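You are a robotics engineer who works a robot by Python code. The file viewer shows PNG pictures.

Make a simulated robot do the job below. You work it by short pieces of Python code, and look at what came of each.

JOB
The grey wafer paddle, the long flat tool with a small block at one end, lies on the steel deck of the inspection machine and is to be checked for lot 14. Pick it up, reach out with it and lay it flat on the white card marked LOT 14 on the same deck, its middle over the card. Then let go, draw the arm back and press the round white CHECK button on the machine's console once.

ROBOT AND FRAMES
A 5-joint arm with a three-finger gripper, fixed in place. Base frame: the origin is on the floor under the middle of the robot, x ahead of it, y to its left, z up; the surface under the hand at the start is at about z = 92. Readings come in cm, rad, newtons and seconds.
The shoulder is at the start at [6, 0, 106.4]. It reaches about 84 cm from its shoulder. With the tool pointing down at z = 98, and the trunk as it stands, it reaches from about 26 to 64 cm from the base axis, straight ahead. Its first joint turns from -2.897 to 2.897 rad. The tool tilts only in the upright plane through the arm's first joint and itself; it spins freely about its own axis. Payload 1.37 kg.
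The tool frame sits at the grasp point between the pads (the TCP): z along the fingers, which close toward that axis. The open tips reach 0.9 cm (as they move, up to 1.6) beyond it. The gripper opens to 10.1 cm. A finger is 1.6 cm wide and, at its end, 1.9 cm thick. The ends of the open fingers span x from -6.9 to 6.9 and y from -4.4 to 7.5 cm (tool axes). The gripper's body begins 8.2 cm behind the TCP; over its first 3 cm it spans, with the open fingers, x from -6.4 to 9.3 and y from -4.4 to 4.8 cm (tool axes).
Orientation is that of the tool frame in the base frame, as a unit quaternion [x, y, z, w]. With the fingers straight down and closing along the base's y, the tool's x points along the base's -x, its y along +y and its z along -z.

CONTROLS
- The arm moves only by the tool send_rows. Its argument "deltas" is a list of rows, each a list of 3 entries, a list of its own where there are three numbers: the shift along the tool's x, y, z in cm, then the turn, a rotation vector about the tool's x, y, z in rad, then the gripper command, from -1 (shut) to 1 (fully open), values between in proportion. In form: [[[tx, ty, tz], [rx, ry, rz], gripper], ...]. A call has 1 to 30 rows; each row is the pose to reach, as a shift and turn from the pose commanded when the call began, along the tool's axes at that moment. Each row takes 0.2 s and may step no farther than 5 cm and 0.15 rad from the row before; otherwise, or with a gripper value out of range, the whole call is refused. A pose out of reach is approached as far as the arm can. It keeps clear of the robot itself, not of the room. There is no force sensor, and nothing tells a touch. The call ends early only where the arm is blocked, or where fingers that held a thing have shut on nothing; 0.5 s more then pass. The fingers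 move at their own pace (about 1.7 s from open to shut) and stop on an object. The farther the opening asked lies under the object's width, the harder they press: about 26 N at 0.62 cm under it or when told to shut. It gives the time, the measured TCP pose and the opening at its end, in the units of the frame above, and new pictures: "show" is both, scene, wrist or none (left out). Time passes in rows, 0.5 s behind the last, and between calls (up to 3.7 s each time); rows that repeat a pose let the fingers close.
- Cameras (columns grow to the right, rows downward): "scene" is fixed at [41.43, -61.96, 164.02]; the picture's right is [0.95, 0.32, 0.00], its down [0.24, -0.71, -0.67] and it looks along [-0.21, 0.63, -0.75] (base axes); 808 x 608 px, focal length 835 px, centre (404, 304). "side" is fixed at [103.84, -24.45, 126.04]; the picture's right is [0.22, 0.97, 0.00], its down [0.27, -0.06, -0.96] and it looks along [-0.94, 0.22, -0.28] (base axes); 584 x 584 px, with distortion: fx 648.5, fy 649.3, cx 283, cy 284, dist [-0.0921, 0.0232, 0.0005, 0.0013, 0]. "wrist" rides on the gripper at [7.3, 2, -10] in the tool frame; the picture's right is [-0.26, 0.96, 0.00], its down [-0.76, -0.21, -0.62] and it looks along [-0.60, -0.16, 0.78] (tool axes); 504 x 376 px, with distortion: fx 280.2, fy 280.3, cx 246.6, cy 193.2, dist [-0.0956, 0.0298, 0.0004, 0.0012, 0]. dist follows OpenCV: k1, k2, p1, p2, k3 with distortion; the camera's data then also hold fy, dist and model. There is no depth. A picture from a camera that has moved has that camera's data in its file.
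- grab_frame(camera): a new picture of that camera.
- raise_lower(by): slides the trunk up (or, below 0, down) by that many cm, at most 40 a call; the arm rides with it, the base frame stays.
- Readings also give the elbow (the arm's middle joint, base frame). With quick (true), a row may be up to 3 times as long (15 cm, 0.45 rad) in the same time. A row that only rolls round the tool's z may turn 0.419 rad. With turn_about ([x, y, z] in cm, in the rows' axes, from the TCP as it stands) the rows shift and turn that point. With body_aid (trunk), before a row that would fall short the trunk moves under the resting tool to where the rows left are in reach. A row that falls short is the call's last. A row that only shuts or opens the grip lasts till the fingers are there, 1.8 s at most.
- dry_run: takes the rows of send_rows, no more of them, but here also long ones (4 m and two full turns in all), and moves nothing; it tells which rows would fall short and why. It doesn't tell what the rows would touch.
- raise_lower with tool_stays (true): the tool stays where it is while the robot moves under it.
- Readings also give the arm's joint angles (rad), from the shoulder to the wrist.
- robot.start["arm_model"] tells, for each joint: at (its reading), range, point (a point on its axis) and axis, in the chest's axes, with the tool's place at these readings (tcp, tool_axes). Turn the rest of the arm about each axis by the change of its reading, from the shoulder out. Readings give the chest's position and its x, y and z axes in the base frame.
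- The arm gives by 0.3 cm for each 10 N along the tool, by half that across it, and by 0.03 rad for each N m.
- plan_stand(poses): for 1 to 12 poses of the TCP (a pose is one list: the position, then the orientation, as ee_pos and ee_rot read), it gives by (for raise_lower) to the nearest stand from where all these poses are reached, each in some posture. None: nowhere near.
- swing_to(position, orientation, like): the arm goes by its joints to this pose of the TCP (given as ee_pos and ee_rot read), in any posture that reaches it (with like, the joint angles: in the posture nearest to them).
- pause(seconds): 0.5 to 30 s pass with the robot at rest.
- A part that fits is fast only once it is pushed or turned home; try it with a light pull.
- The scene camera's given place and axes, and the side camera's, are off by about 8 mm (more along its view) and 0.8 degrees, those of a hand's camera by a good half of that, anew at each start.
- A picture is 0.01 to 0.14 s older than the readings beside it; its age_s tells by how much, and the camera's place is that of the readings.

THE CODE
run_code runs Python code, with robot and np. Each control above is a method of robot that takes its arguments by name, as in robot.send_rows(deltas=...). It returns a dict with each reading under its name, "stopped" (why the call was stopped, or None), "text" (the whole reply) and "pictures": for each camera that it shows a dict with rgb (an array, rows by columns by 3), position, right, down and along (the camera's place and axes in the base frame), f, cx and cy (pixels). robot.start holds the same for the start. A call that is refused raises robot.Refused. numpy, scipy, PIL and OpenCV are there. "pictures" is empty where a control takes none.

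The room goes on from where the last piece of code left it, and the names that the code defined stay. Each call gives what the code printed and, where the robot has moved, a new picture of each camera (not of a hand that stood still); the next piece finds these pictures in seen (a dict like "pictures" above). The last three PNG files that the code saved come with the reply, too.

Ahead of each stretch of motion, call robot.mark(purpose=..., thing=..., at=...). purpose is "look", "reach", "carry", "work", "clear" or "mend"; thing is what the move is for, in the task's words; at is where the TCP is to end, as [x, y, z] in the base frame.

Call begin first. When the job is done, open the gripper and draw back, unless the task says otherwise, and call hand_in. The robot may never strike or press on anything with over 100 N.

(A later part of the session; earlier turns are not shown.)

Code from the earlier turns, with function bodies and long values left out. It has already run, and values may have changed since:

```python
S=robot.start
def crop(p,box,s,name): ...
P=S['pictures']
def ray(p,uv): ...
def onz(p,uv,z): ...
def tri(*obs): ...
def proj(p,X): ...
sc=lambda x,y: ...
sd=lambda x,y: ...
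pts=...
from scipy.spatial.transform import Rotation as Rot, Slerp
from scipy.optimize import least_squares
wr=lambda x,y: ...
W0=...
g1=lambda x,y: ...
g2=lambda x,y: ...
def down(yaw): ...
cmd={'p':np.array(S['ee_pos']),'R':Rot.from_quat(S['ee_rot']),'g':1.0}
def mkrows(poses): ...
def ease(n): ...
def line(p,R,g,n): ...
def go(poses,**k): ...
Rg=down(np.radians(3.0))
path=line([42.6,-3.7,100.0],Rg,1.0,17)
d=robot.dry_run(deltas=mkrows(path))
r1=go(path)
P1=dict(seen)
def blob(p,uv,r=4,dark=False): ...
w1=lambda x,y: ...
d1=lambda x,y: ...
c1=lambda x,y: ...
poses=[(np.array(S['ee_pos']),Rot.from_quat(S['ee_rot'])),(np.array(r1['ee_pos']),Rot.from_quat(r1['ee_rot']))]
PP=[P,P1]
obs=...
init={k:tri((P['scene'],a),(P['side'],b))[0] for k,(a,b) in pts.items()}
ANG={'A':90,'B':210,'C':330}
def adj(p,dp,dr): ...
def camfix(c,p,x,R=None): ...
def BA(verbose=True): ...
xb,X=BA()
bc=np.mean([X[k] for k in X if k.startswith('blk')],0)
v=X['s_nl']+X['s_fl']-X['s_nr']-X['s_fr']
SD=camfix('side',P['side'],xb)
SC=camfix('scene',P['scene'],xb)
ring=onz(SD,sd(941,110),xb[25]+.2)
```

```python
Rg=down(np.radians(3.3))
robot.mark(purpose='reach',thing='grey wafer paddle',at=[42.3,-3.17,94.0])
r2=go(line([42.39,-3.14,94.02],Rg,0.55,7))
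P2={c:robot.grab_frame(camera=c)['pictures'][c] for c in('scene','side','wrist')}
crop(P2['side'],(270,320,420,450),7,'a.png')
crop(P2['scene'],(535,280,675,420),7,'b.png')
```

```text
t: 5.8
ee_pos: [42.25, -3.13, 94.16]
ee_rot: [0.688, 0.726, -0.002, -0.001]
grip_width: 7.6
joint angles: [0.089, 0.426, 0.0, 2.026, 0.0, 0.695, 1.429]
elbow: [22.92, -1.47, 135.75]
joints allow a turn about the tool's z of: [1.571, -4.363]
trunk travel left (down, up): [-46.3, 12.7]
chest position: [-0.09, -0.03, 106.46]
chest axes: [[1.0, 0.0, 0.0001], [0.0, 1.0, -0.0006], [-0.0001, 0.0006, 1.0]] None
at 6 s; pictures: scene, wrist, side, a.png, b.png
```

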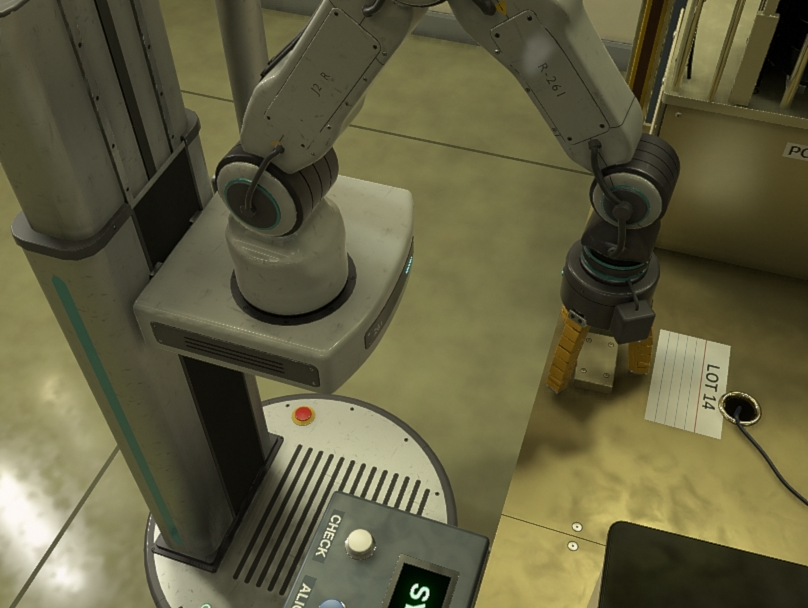

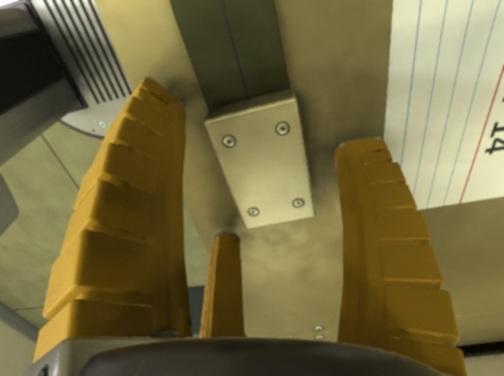

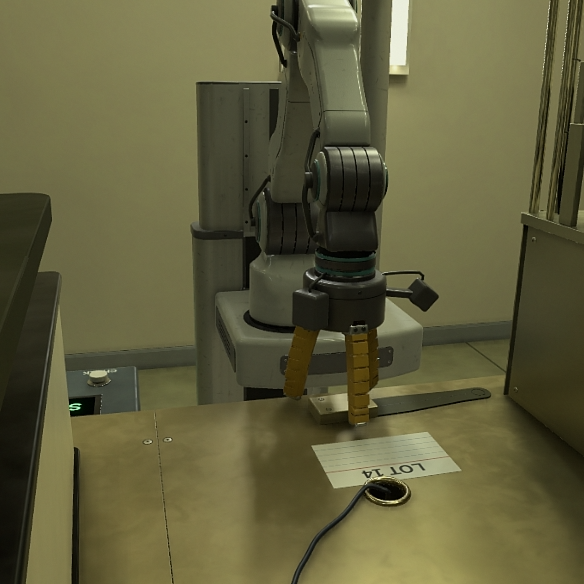

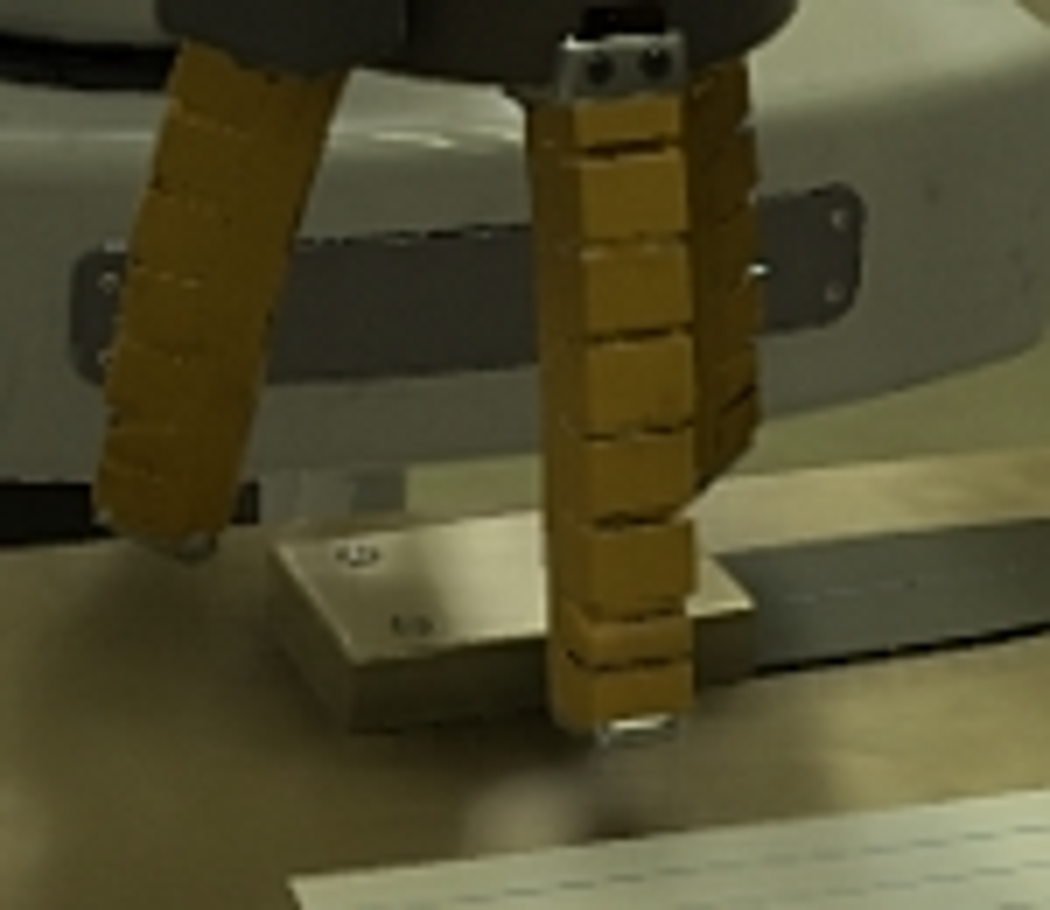

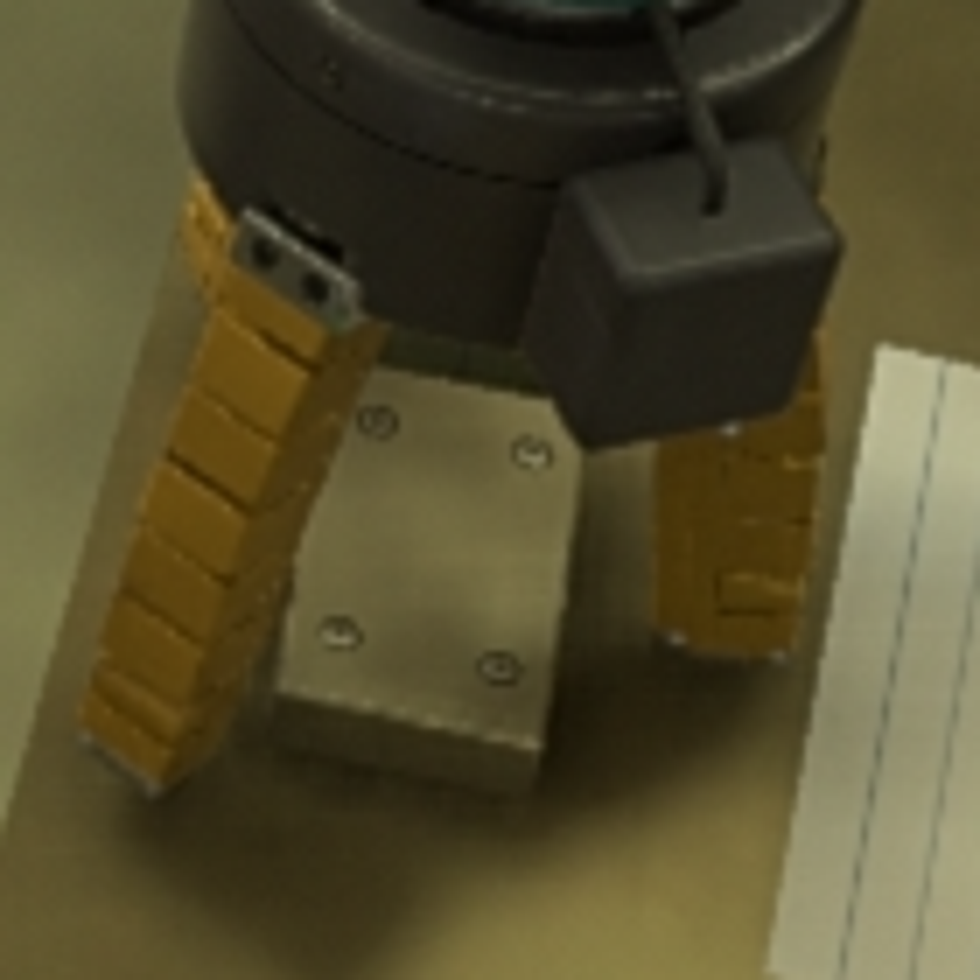

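```python
rr=robot.grab_frame(camera='wrist');print(rr['text'])
R2=Rot.from_quat(r2['ee_rot']);p2=np.array(r2['ee_pos'])
WC=camfix('wrist',P2['wrist'],xb,R2)
print(P2['wrist']['position'])
for k in X:
    if k[:2] in('s_','bl'): print(k,proj(WC,X[k])[0].round(1),R2.inv().apply(X[k]-p2).round(2))
crop(P2['wrist'],(160,70,360,250),5,'a.png')
print(tri((SC,(535+785/7,280+657/7)),(SD,(270+598/7,320+735/7))))
print(onz(SD,(270+195/7,320+562/7),92.7),onz(SD,(270+195/7,320+562/7),92.9))
```

```text
taken
[ 43.91   4.19 104.14]
blk_nl [206.  125.4] [ 3.23 -0.99  0.62]
blk_fl [298.1 100.6] [3.27 2.9  0.62]
blk_fr [317.7 218.3] [-3.38  2.92  0.67]
blk_nr [247.5 231.7] [-3.41 -0.99  0.68]
s_nl [231.  144.3] [ 2.11 -0.24  0.58]
s_fl [285.2 131.4] [2.11 2.15 0.57]
s_fr [300.5 205.3] [-2.15  2.16  0.58]
s_nr [255.2 214.3] [-2.15 -0.23  0.59]
(array([48.52, -3.55, 93.57]), [0.03, 0.03])
[40.138 -7.439 92.7  ] [40.524 -7.541 92.9  ]
at 6 s; pictures: a.png
```

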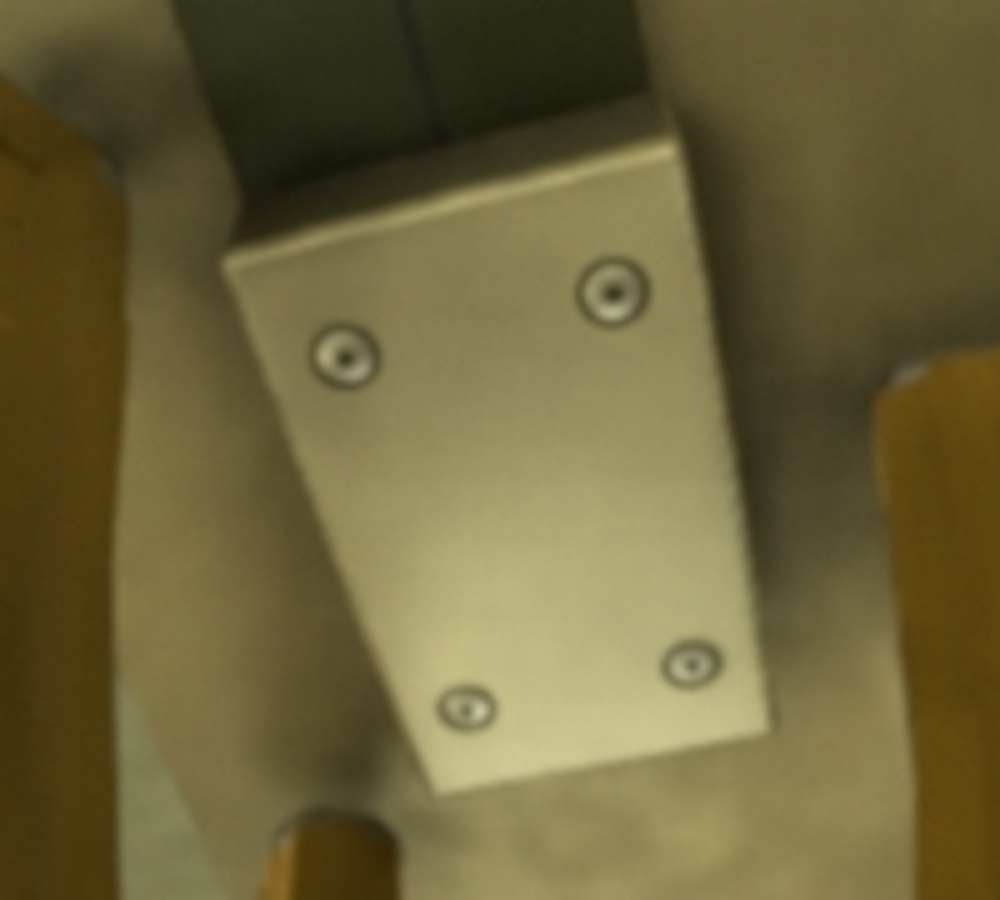

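```python
r3=go([(cmd['p'],Rg,-1.0)])
P3={c:robot.grab_frame(camera=c)['pictures'][c] for c in('scene','side','wrist')}
crop(P3['side'],(270,320,510,450),5,'a.png')
crop(P3['scene'],(535,280,675,420),7,'b.png')
crop(P3['wrist'],(160,70,360,250),5,'c.png')
```

```text
t: 7.4
ee_pos: [42.28, -3.17, 94.19]
ee_rot: [0.688, 0.726, 0.002, 0.003]
grip_width: 4.74
joint angles: [0.091, 0.417, 0.0, 2.035, 0.0, 0.682, 1.428]
elbow: [22.7, -1.62, 135.76]
joints allow a turn about the tool's z of: [1.571, -4.363]
trunk travel left (down, up): [-46.3, 12.7]
chest position: [-0.12, 0.0, 106.46]
chest axes: [[1.0, 0.0001, 0.0004], [-0.0001, 1.0, -0.0009], [-0.0004, 0.0009, 1.0]] None
at 7 s; pictures: scene, wrist, side, a.png, b.png, c.png
```

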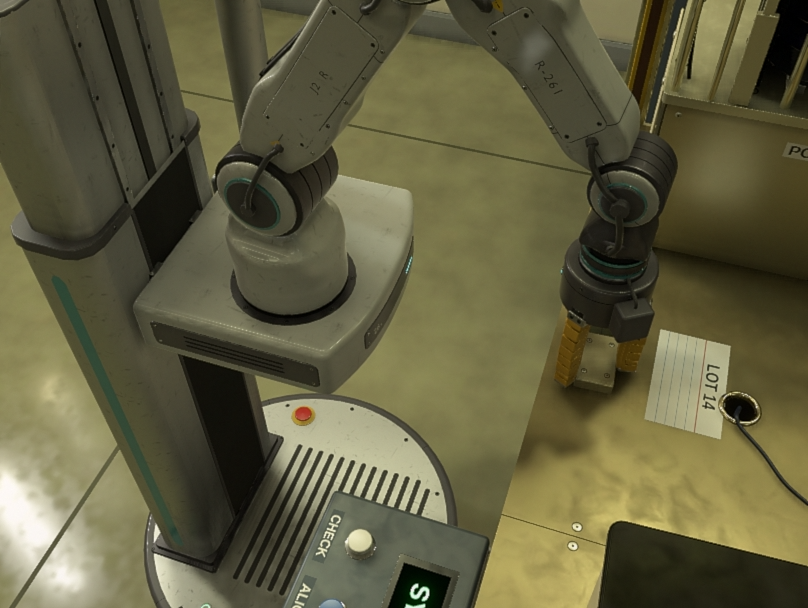

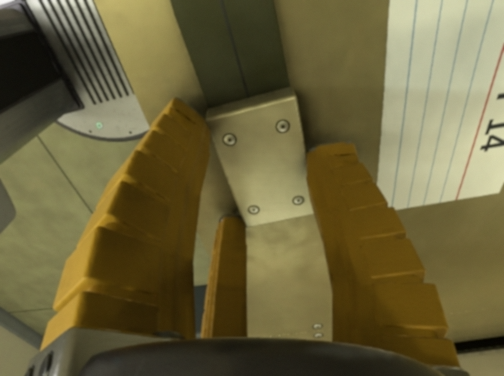

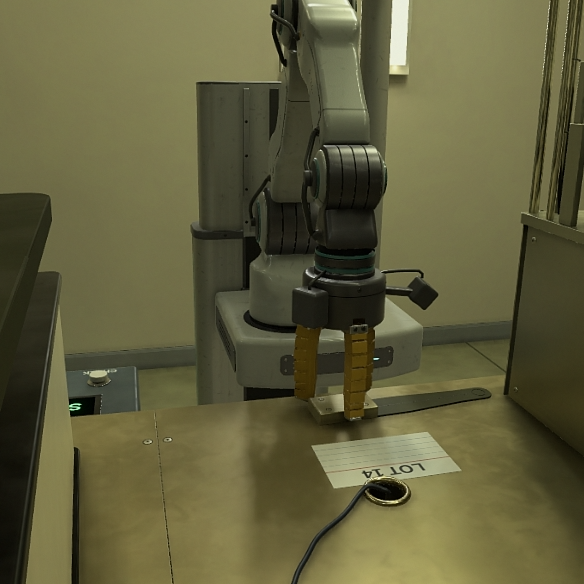

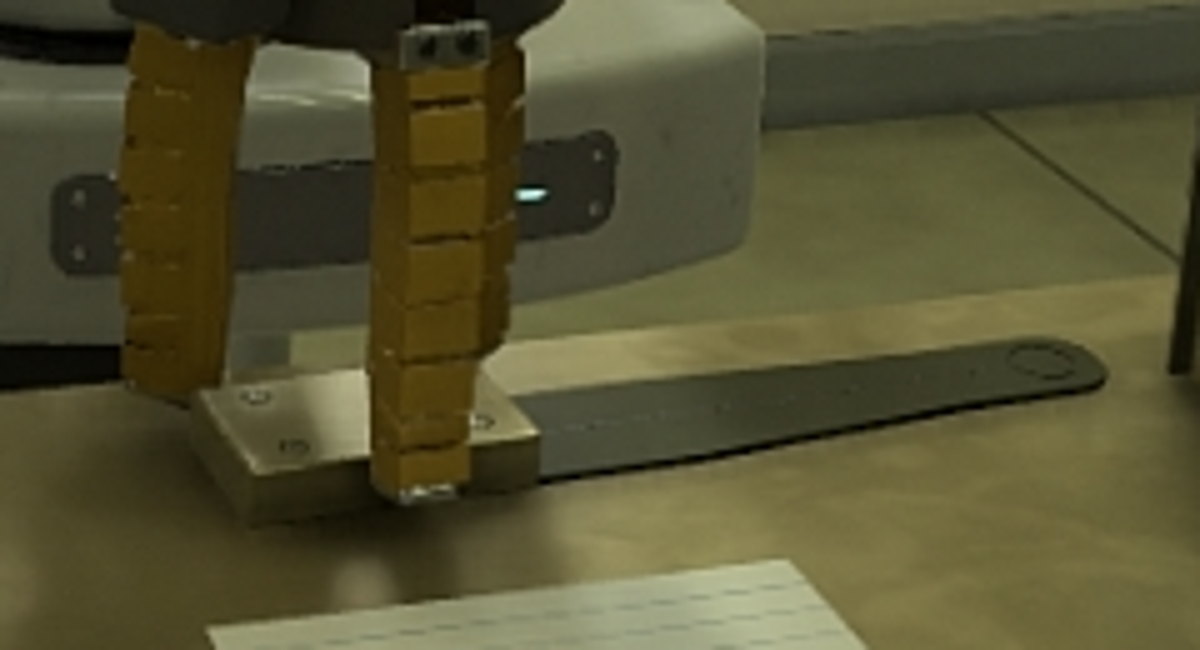

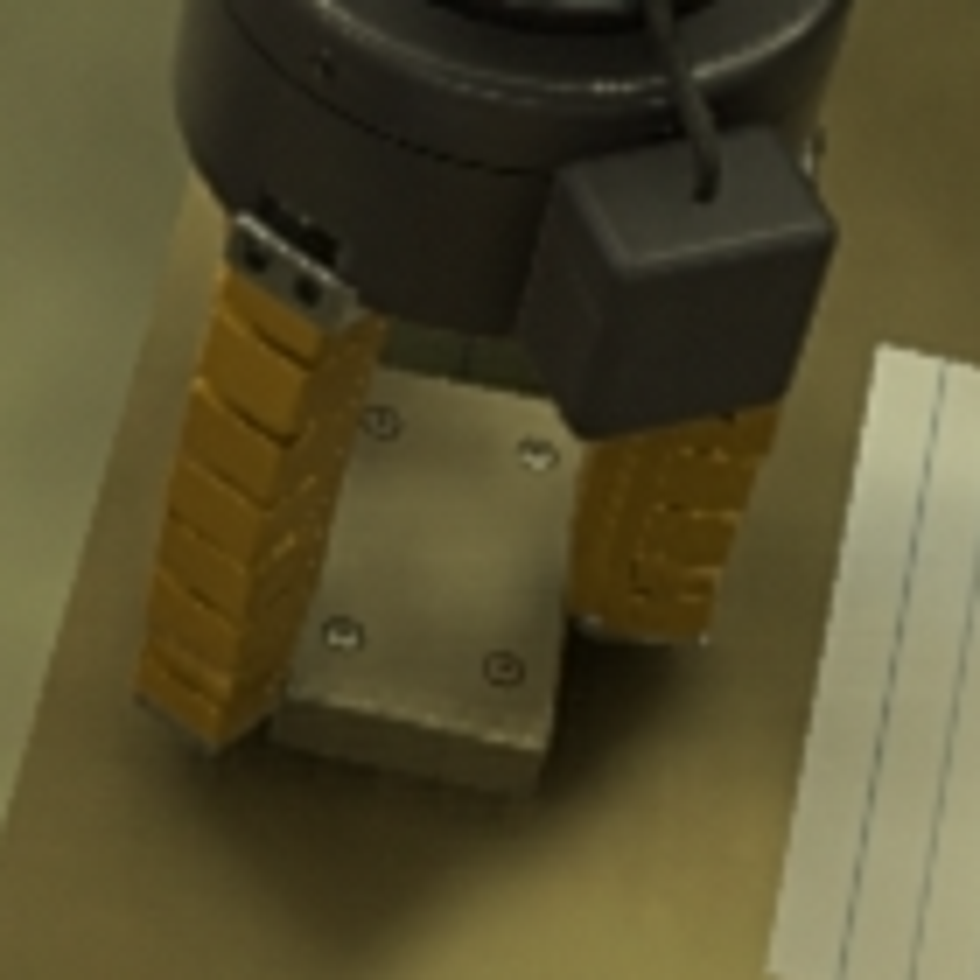

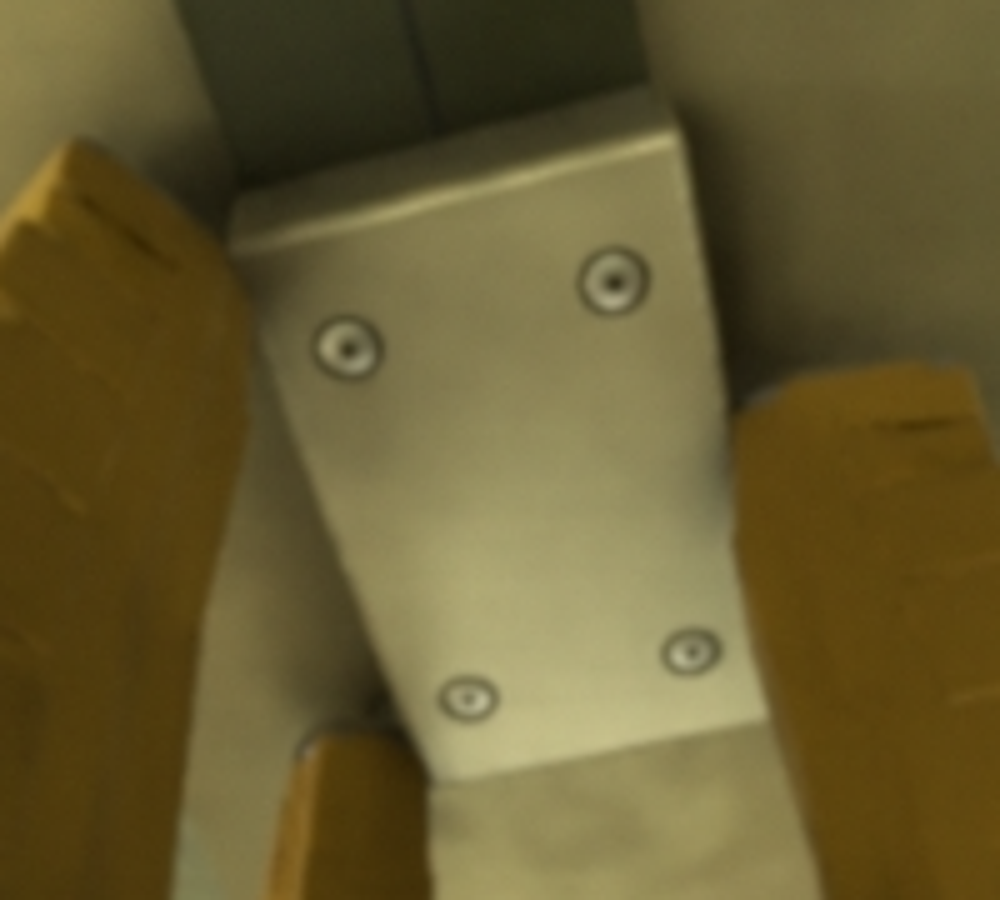

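```python
robot.mark(purpose='carry',thing='grey wafer paddle',at=[52.0,-9.35,94.15])
r4=go(line(cmd['p']+[0,0,2.5],Rg,-1.0,5))
P4={c:robot.grab_frame(camera=c)['pictures'][c] for c in('scene','side','wrist')}
crop(P4['side'],(270,320,510,450),5,'a.png')
crop(P4['wrist'],(160,70,360,250),5,'c.png')
```

```text
t: 8.7
ee_pos: [42.31, -3.14, 96.55]
ee_rot: [0.689, 0.725, -0.001, 0.0]
grip_width: 4.66
joint angles: [0.089, 0.375, 0.0, 1.995, 0.0, 0.773, 1.429]
elbow: [21.5, -1.61, 136.65]
joints allow a turn about the tool's z of: [1.571, -4.363]
trunk travel left (down, up): [-46.3, 12.7]
chest position: [-0.09, -0.03, 106.45]
chest axes: [[1.0, 0.0, 0.0001], [0.0, 1.0, -0.0006], [-0.0001, 0.0006, 1.0]] None
at 9 s; pictures: scene, wrist, side, a.png, c.png
```

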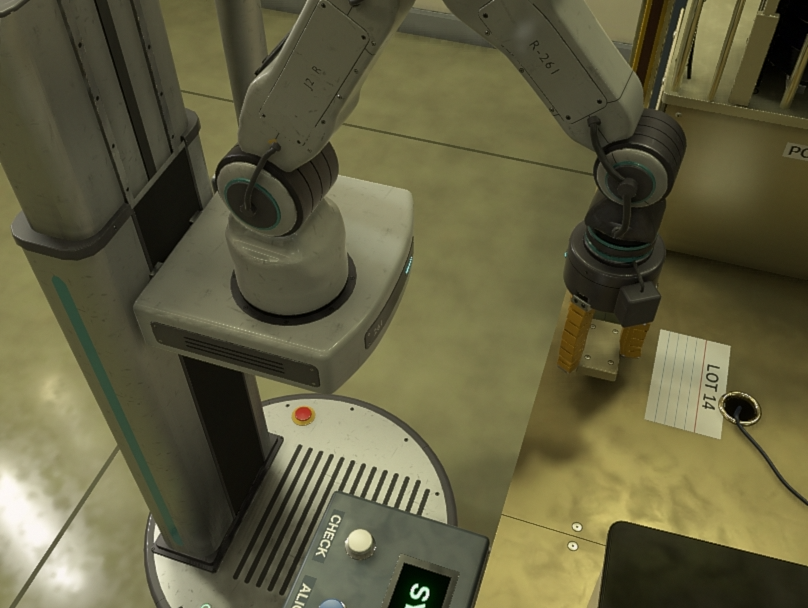

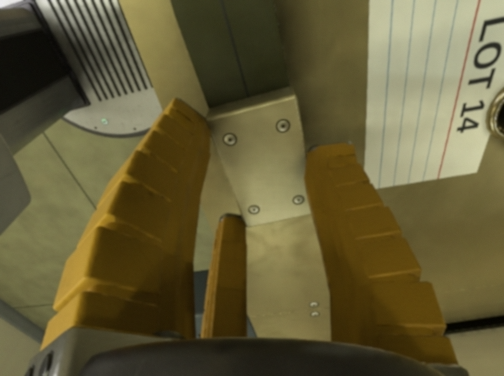

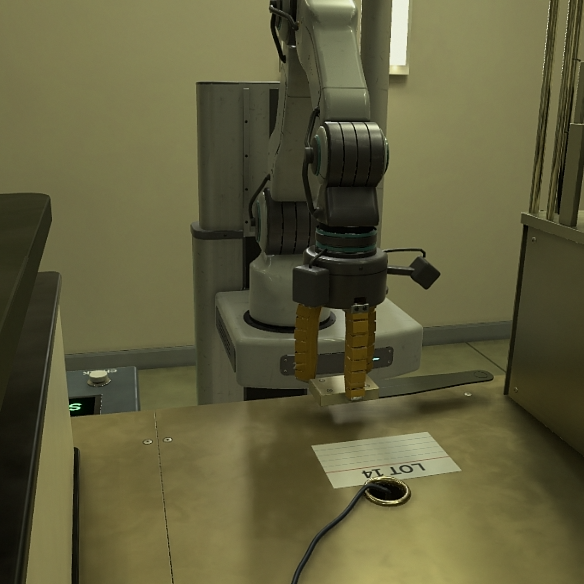

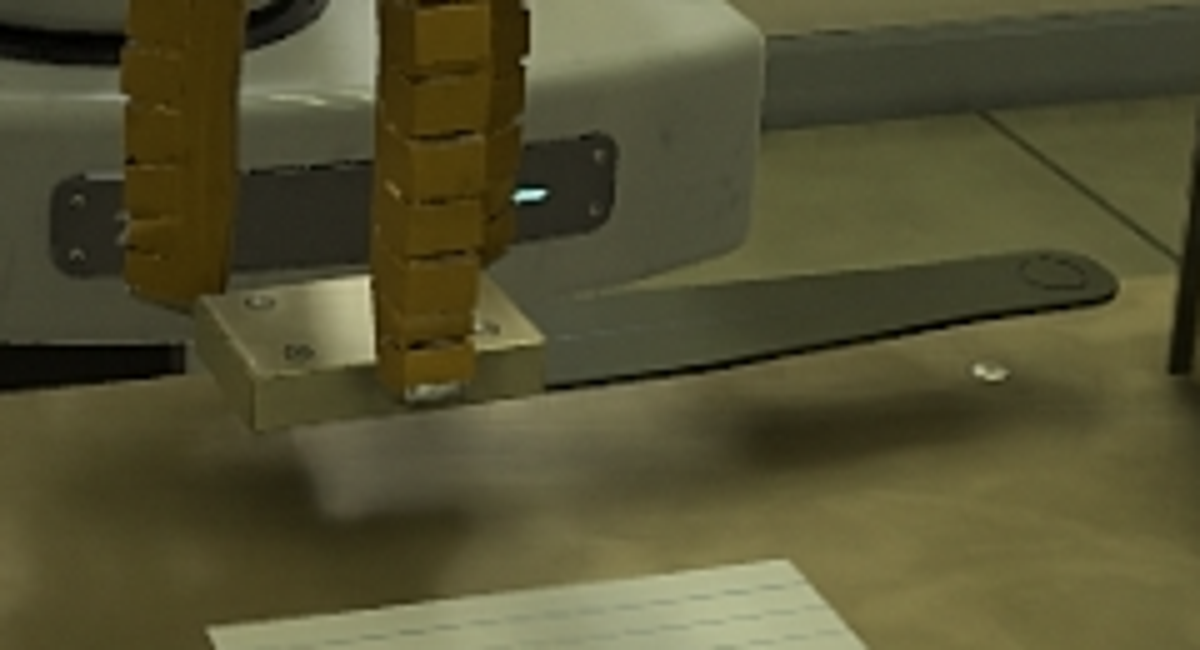

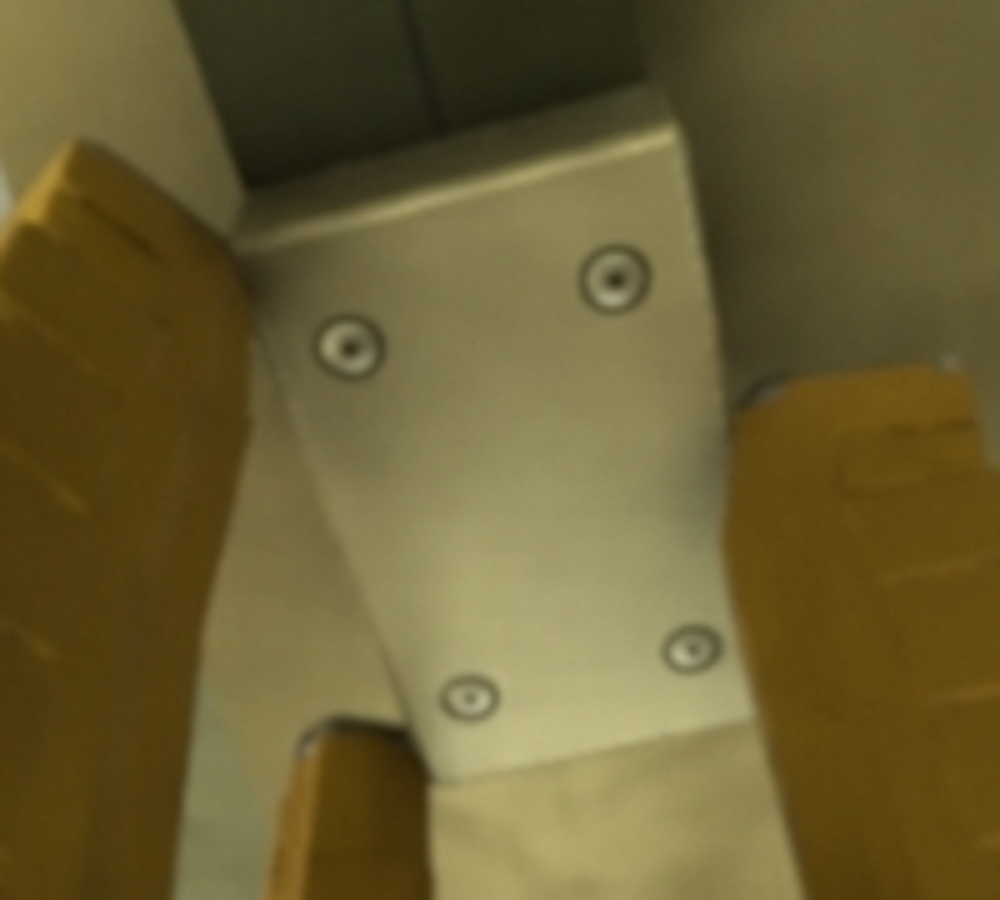

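```python
def bez(ctrl,R,g,n):
    from math import comb
    C=np.array([cmd['p']]+list(ctrl),float);m=len(C)-1
    sl=Slerp([0,1],Rot.concatenate([cmd['R'],R]))
    return [(sum(comb(m,i)*s**i*(1-s)**(m-i)*C[i] for i in range(m+1)),sl(min(s,1)),cmd['g']+(g-cmd['g'])*s) for s in ease(n)]
Rp=down(0.0)
path=bez([[45,-4.8,98.0],[52.05,-9.35,98.2],[52.05,-9.35,96.5],[52.05,-9.35,94.15]],Rp,-1.0,15)
print(robot.dry_run(deltas=mkrows(path))['text'])
robot.mark(purpose='carry',thing='grey wafer paddle',at=[52.05,-9.35,94.15])
r5=go(path)
P5={c:robot.grab_frame(camera=c)['pictures'][c] for c in('scene','side','wrist')}
crop(P5['side'],(260,380,520,520),4,'a.png')
crop(P5['wrist'],(160,70,360,250),5,'c.png')
```

```text
every row is in reach
t: 11.8
ee_pos: [52.07, -9.51, 94.43]
ee_rot: [0.708, 0.707, 0.0, 0.001]
grip_width: 4.66
joint angles: [0.202, 0.668, 0.0, 1.539, 0.0, 0.93, 1.37]
elbow: [29.27, -4.68, 130.48]
joints allow a turn about the tool's z of: [1.571, -4.363]
trunk travel left (down, up): [-46.3, 12.7]
chest position: [-0.07, -0.04, 106.46]
chest axes: [[1.0, 0.0, 0.0], [0.0, 1.0, -0.0004], [0.0, 0.0004, 1.0]] None
at 12 s; pictures: scene, wrist, side, a.png, c.png
```

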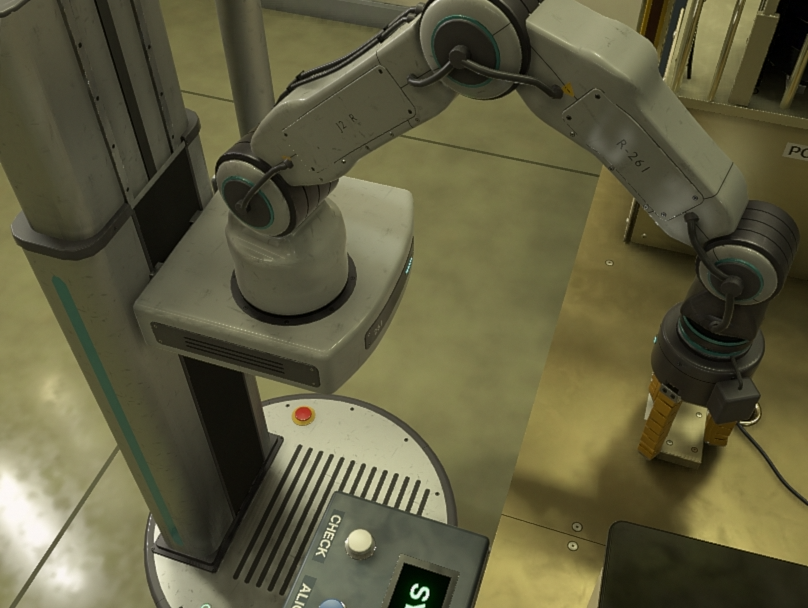

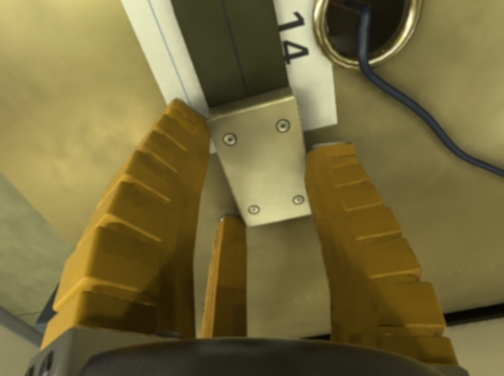

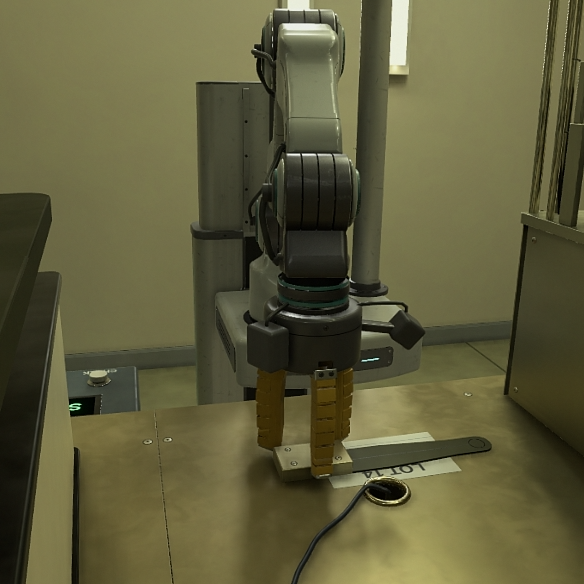

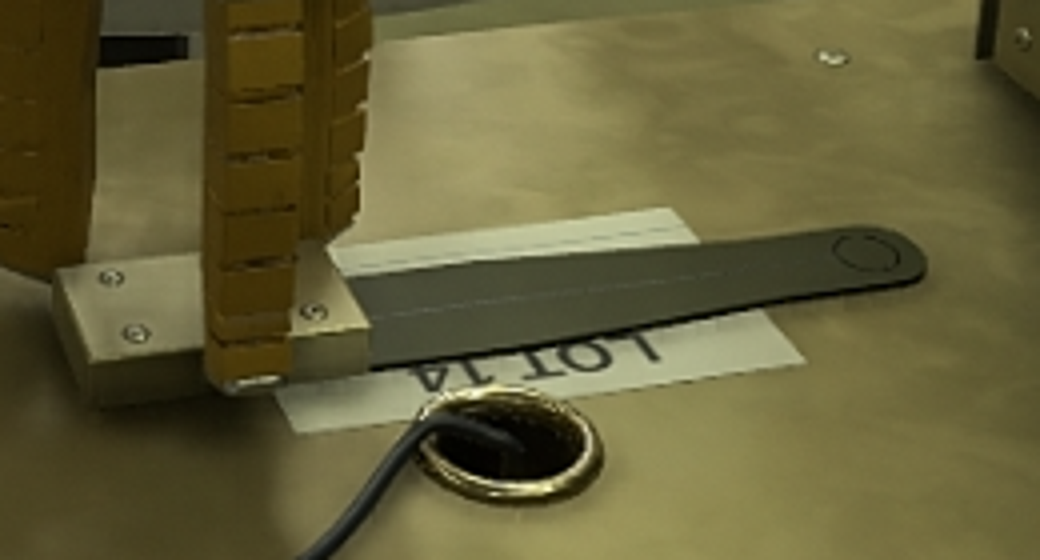

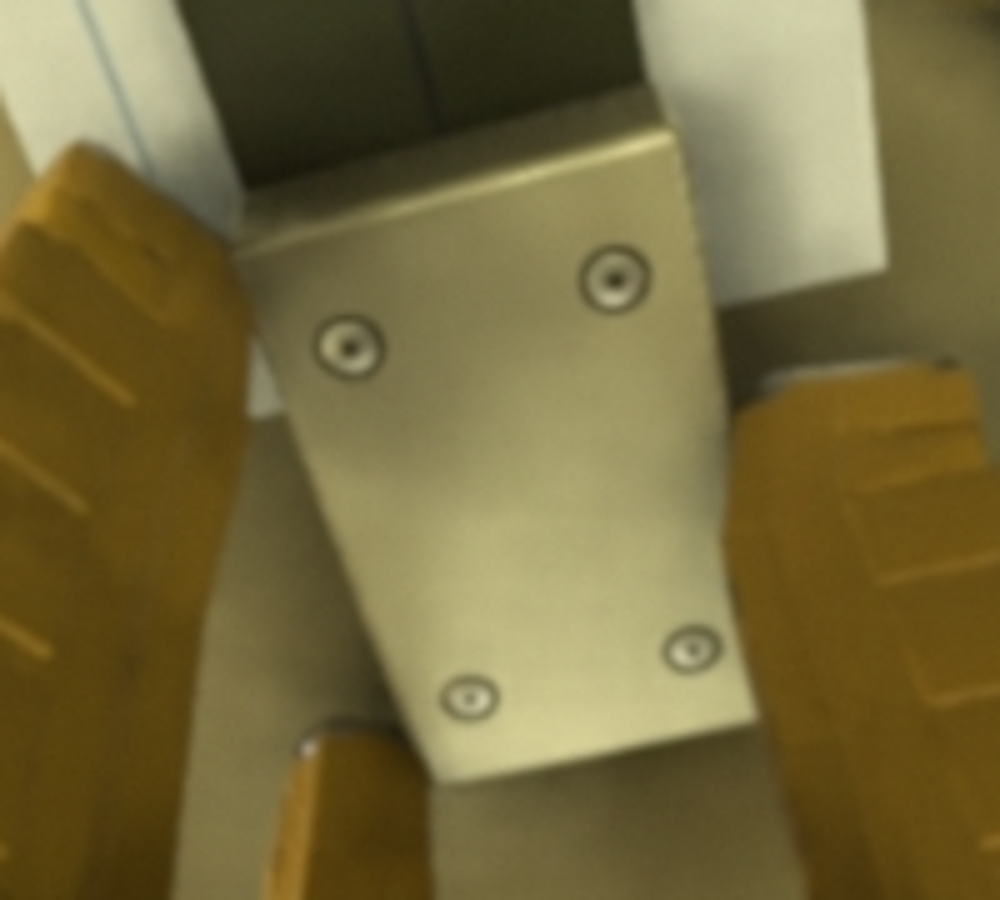

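```python
WC=camfix('wrist',P5['wrist'],xb,Rot.from_quat(r5['ee_rot']))
print(P5['wrist']['position'])
w=lambda x,y:(160+x/5,70+y/5); s5=lambda x,y:(260+x/4,380+y/4)
for a,b in [(w(615,279),s5(314,312)),(w(692,649),s5(136,333)),(w(470,697),s5(111,278))]:
    print(tri((WC,a),(SD,b)), onz(SD,b,93.58))
print(onz(SD,s5(866,253),92.4))
crop(P5['scene'],(640,390,740,480),10,'b.png')
```

```text
[ 53.96  -2.07 104.38]
(array([54.1 , -7.11, 93.54]), [0.02, 0.02]) [54.144 -7.141 93.58 ]
(array([ 54.09, -11.38,  93.55]), [0.02, 0.02]) [ 54.117 -11.401  93.58 ]
(array([ 51.71, -11.39,  93.59]), [0.03, 0.03]) [ 51.654 -11.397  93.58 ]
[52.856  7.961 92.4  ]
at 12 s; pictures: b.png
```

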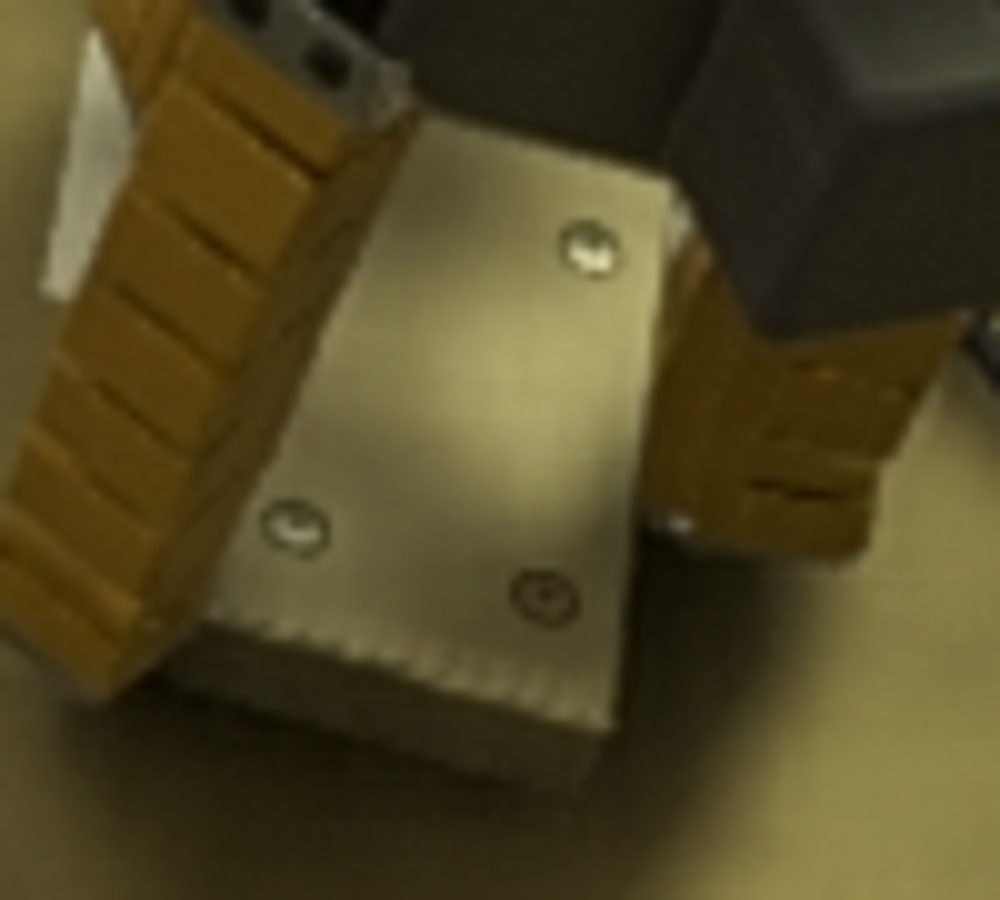

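```python
robot.mark(purpose='clear',thing='grey wafer paddle',at=[37,-17,104])
p0=cmd['p'].copy()
cmd['g']=0.5
path=[(p0,Rp,0.5)]+bez([p0+[0,0,5],p0+[0,0,10],[46,-11,105],[37,-17,104]],Rp,0.5,12)
# turn the hand only once it is clear of the block
path=[(p,down(-0.3*np.clip((p0[0]-p[0]-0.5)/(p0[0]-37.5),0,1)),g) for p,R,g in path]
print(robot.dry_run(deltas=mkrows(path))['text'])
r6=go(path)
P6={c:robot.grab_frame(camera=c)['pictures'][c] for c in('scene','side','wrist')}
crop(P6['side'],(260,380,520,520),4,'a.png')
crop(P6['scene'],(610,280,790,480),5,'b.png')
```

```text
every row is in reach
t: 15.6
ee_pos: [36.79, -17.06, 103.95]
ee_rot: [0.805, 0.593, 0.001, 0.001]
grip_width: 7.45
joint angles: [0.506, 0.227, 0.0, 1.901, 0.0, 1.009, 1.367]
elbow: [15.61, -5.45, 138.46]
joints allow a turn about the tool's z of: [1.571, -4.363]
trunk travel left (down, up): [-46.3, 12.7]
chest position: [-0.12, -0.06, 106.46]
chest axes: [[1.0, 0.0, 0.0003], [0.0, 1.0, -0.0003], [-0.0003, 0.0003, 1.0]] None
at 16 s; pictures: scene, wrist, side, a.png, b.png
```

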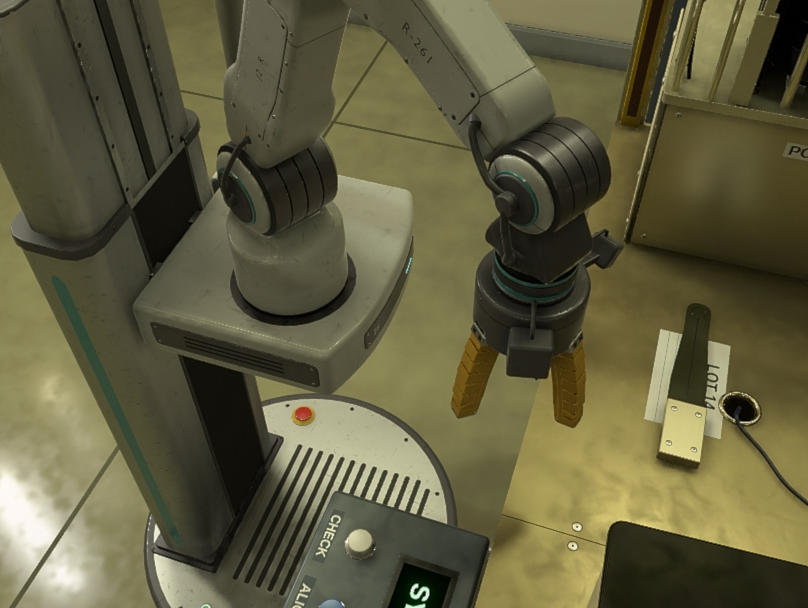

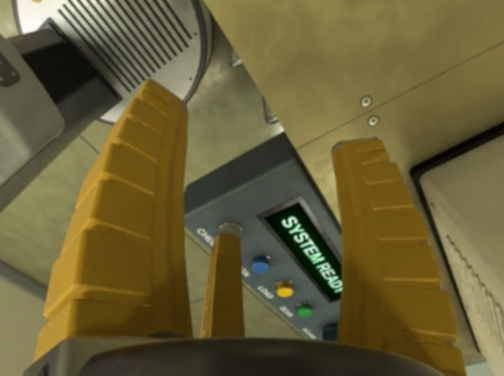

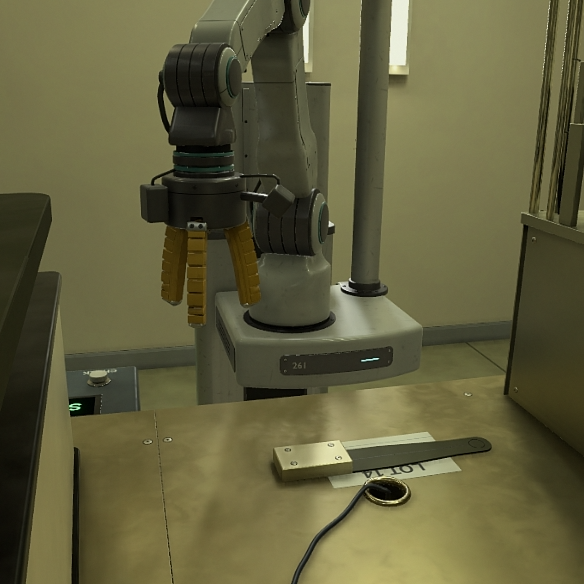

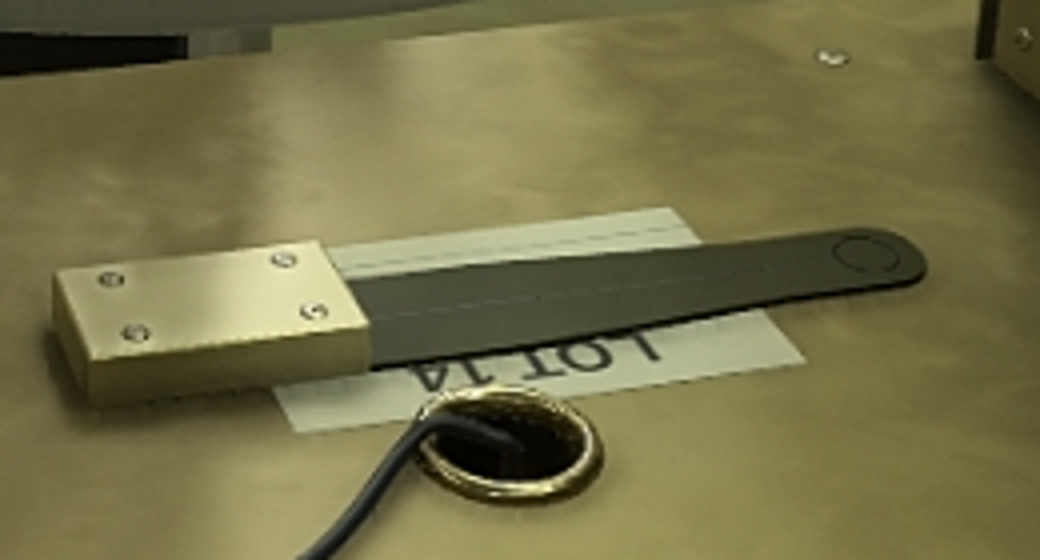

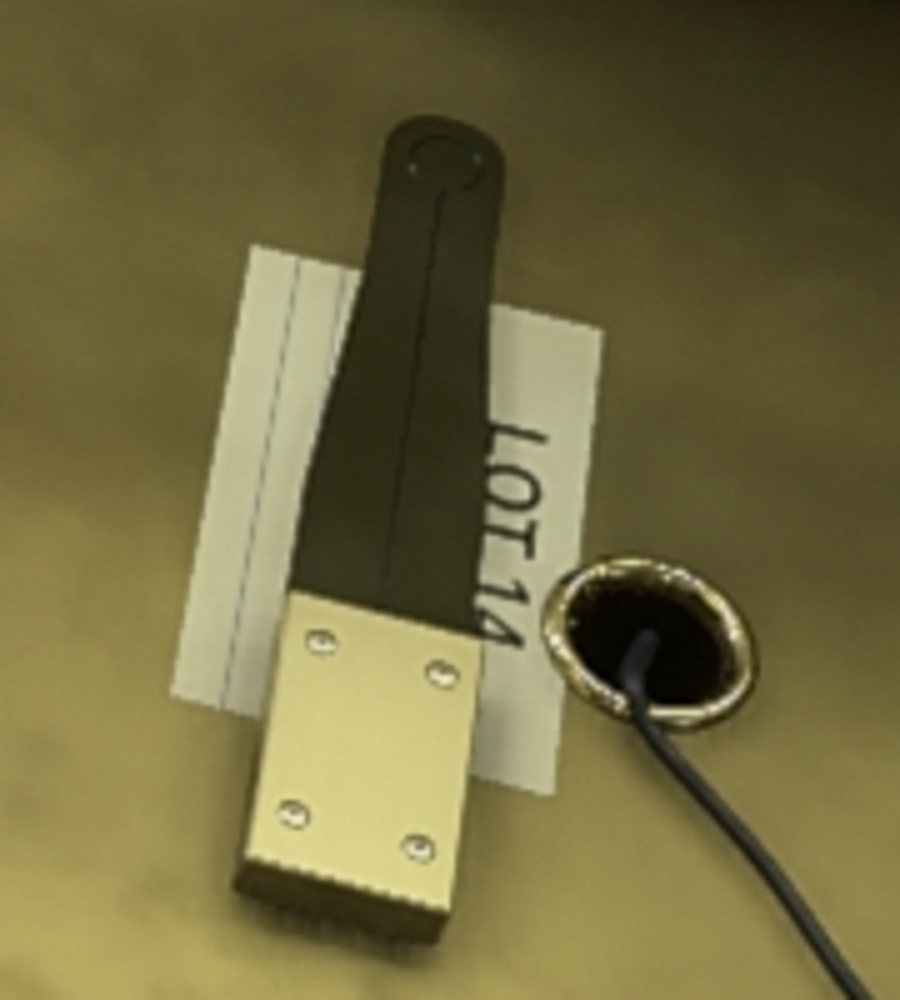

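```python
Rb=down(-0.77)
robot.mark(purpose='reach',thing='round white CHECK button',at=[26.4,-29.95,96.0])
path=bez([[33,-24,104],[26.45,-29.92,102],[26.45,-29.92,96.0]],Rb,-1.0,13)
path=[(p,R,-1.0) for p,R,g in path]
print(robot.dry_run(deltas=mkrows(path))['text'])
r7=go(path)
P7={c:robot.grab_frame(camera=c)['pictures'][c] for c in('scene','side','wrist')}
crop(P7['side'],(50,300,150,400),10,'a.png')
crop(P7['scene'],(300,470,420,590),8,'b.png')
crop(P7['wrist'],(160,100,360,260),5,'c.png')
```

```text
every row is in reach
t: 18.5
ee_pos: [26.44, -30.02, 96.03]
ee_rot: [0.921, 0.389, -0.001, 0.0]
grip_width: 0.0
joint angles: [0.974, 0.38, 0.0, 2.012, 0.0, 0.752, 1.37]
elbow: [14.93, -13.0, 136.39]
joints allow a turn about the tool's z of: [1.571, -4.363]
trunk travel left (down, up): [-46.3, 12.7]
chest position: [-0.12, -0.0, 106.4]
chest axes: [[1.0, 0.0, 0.0005], [0.0, 1.0, 0.0001], [-0.0005, -0.0001, 1.0]] None
at 18 s; pictures: scene, wrist, side, a.png, b.png, c.png
```

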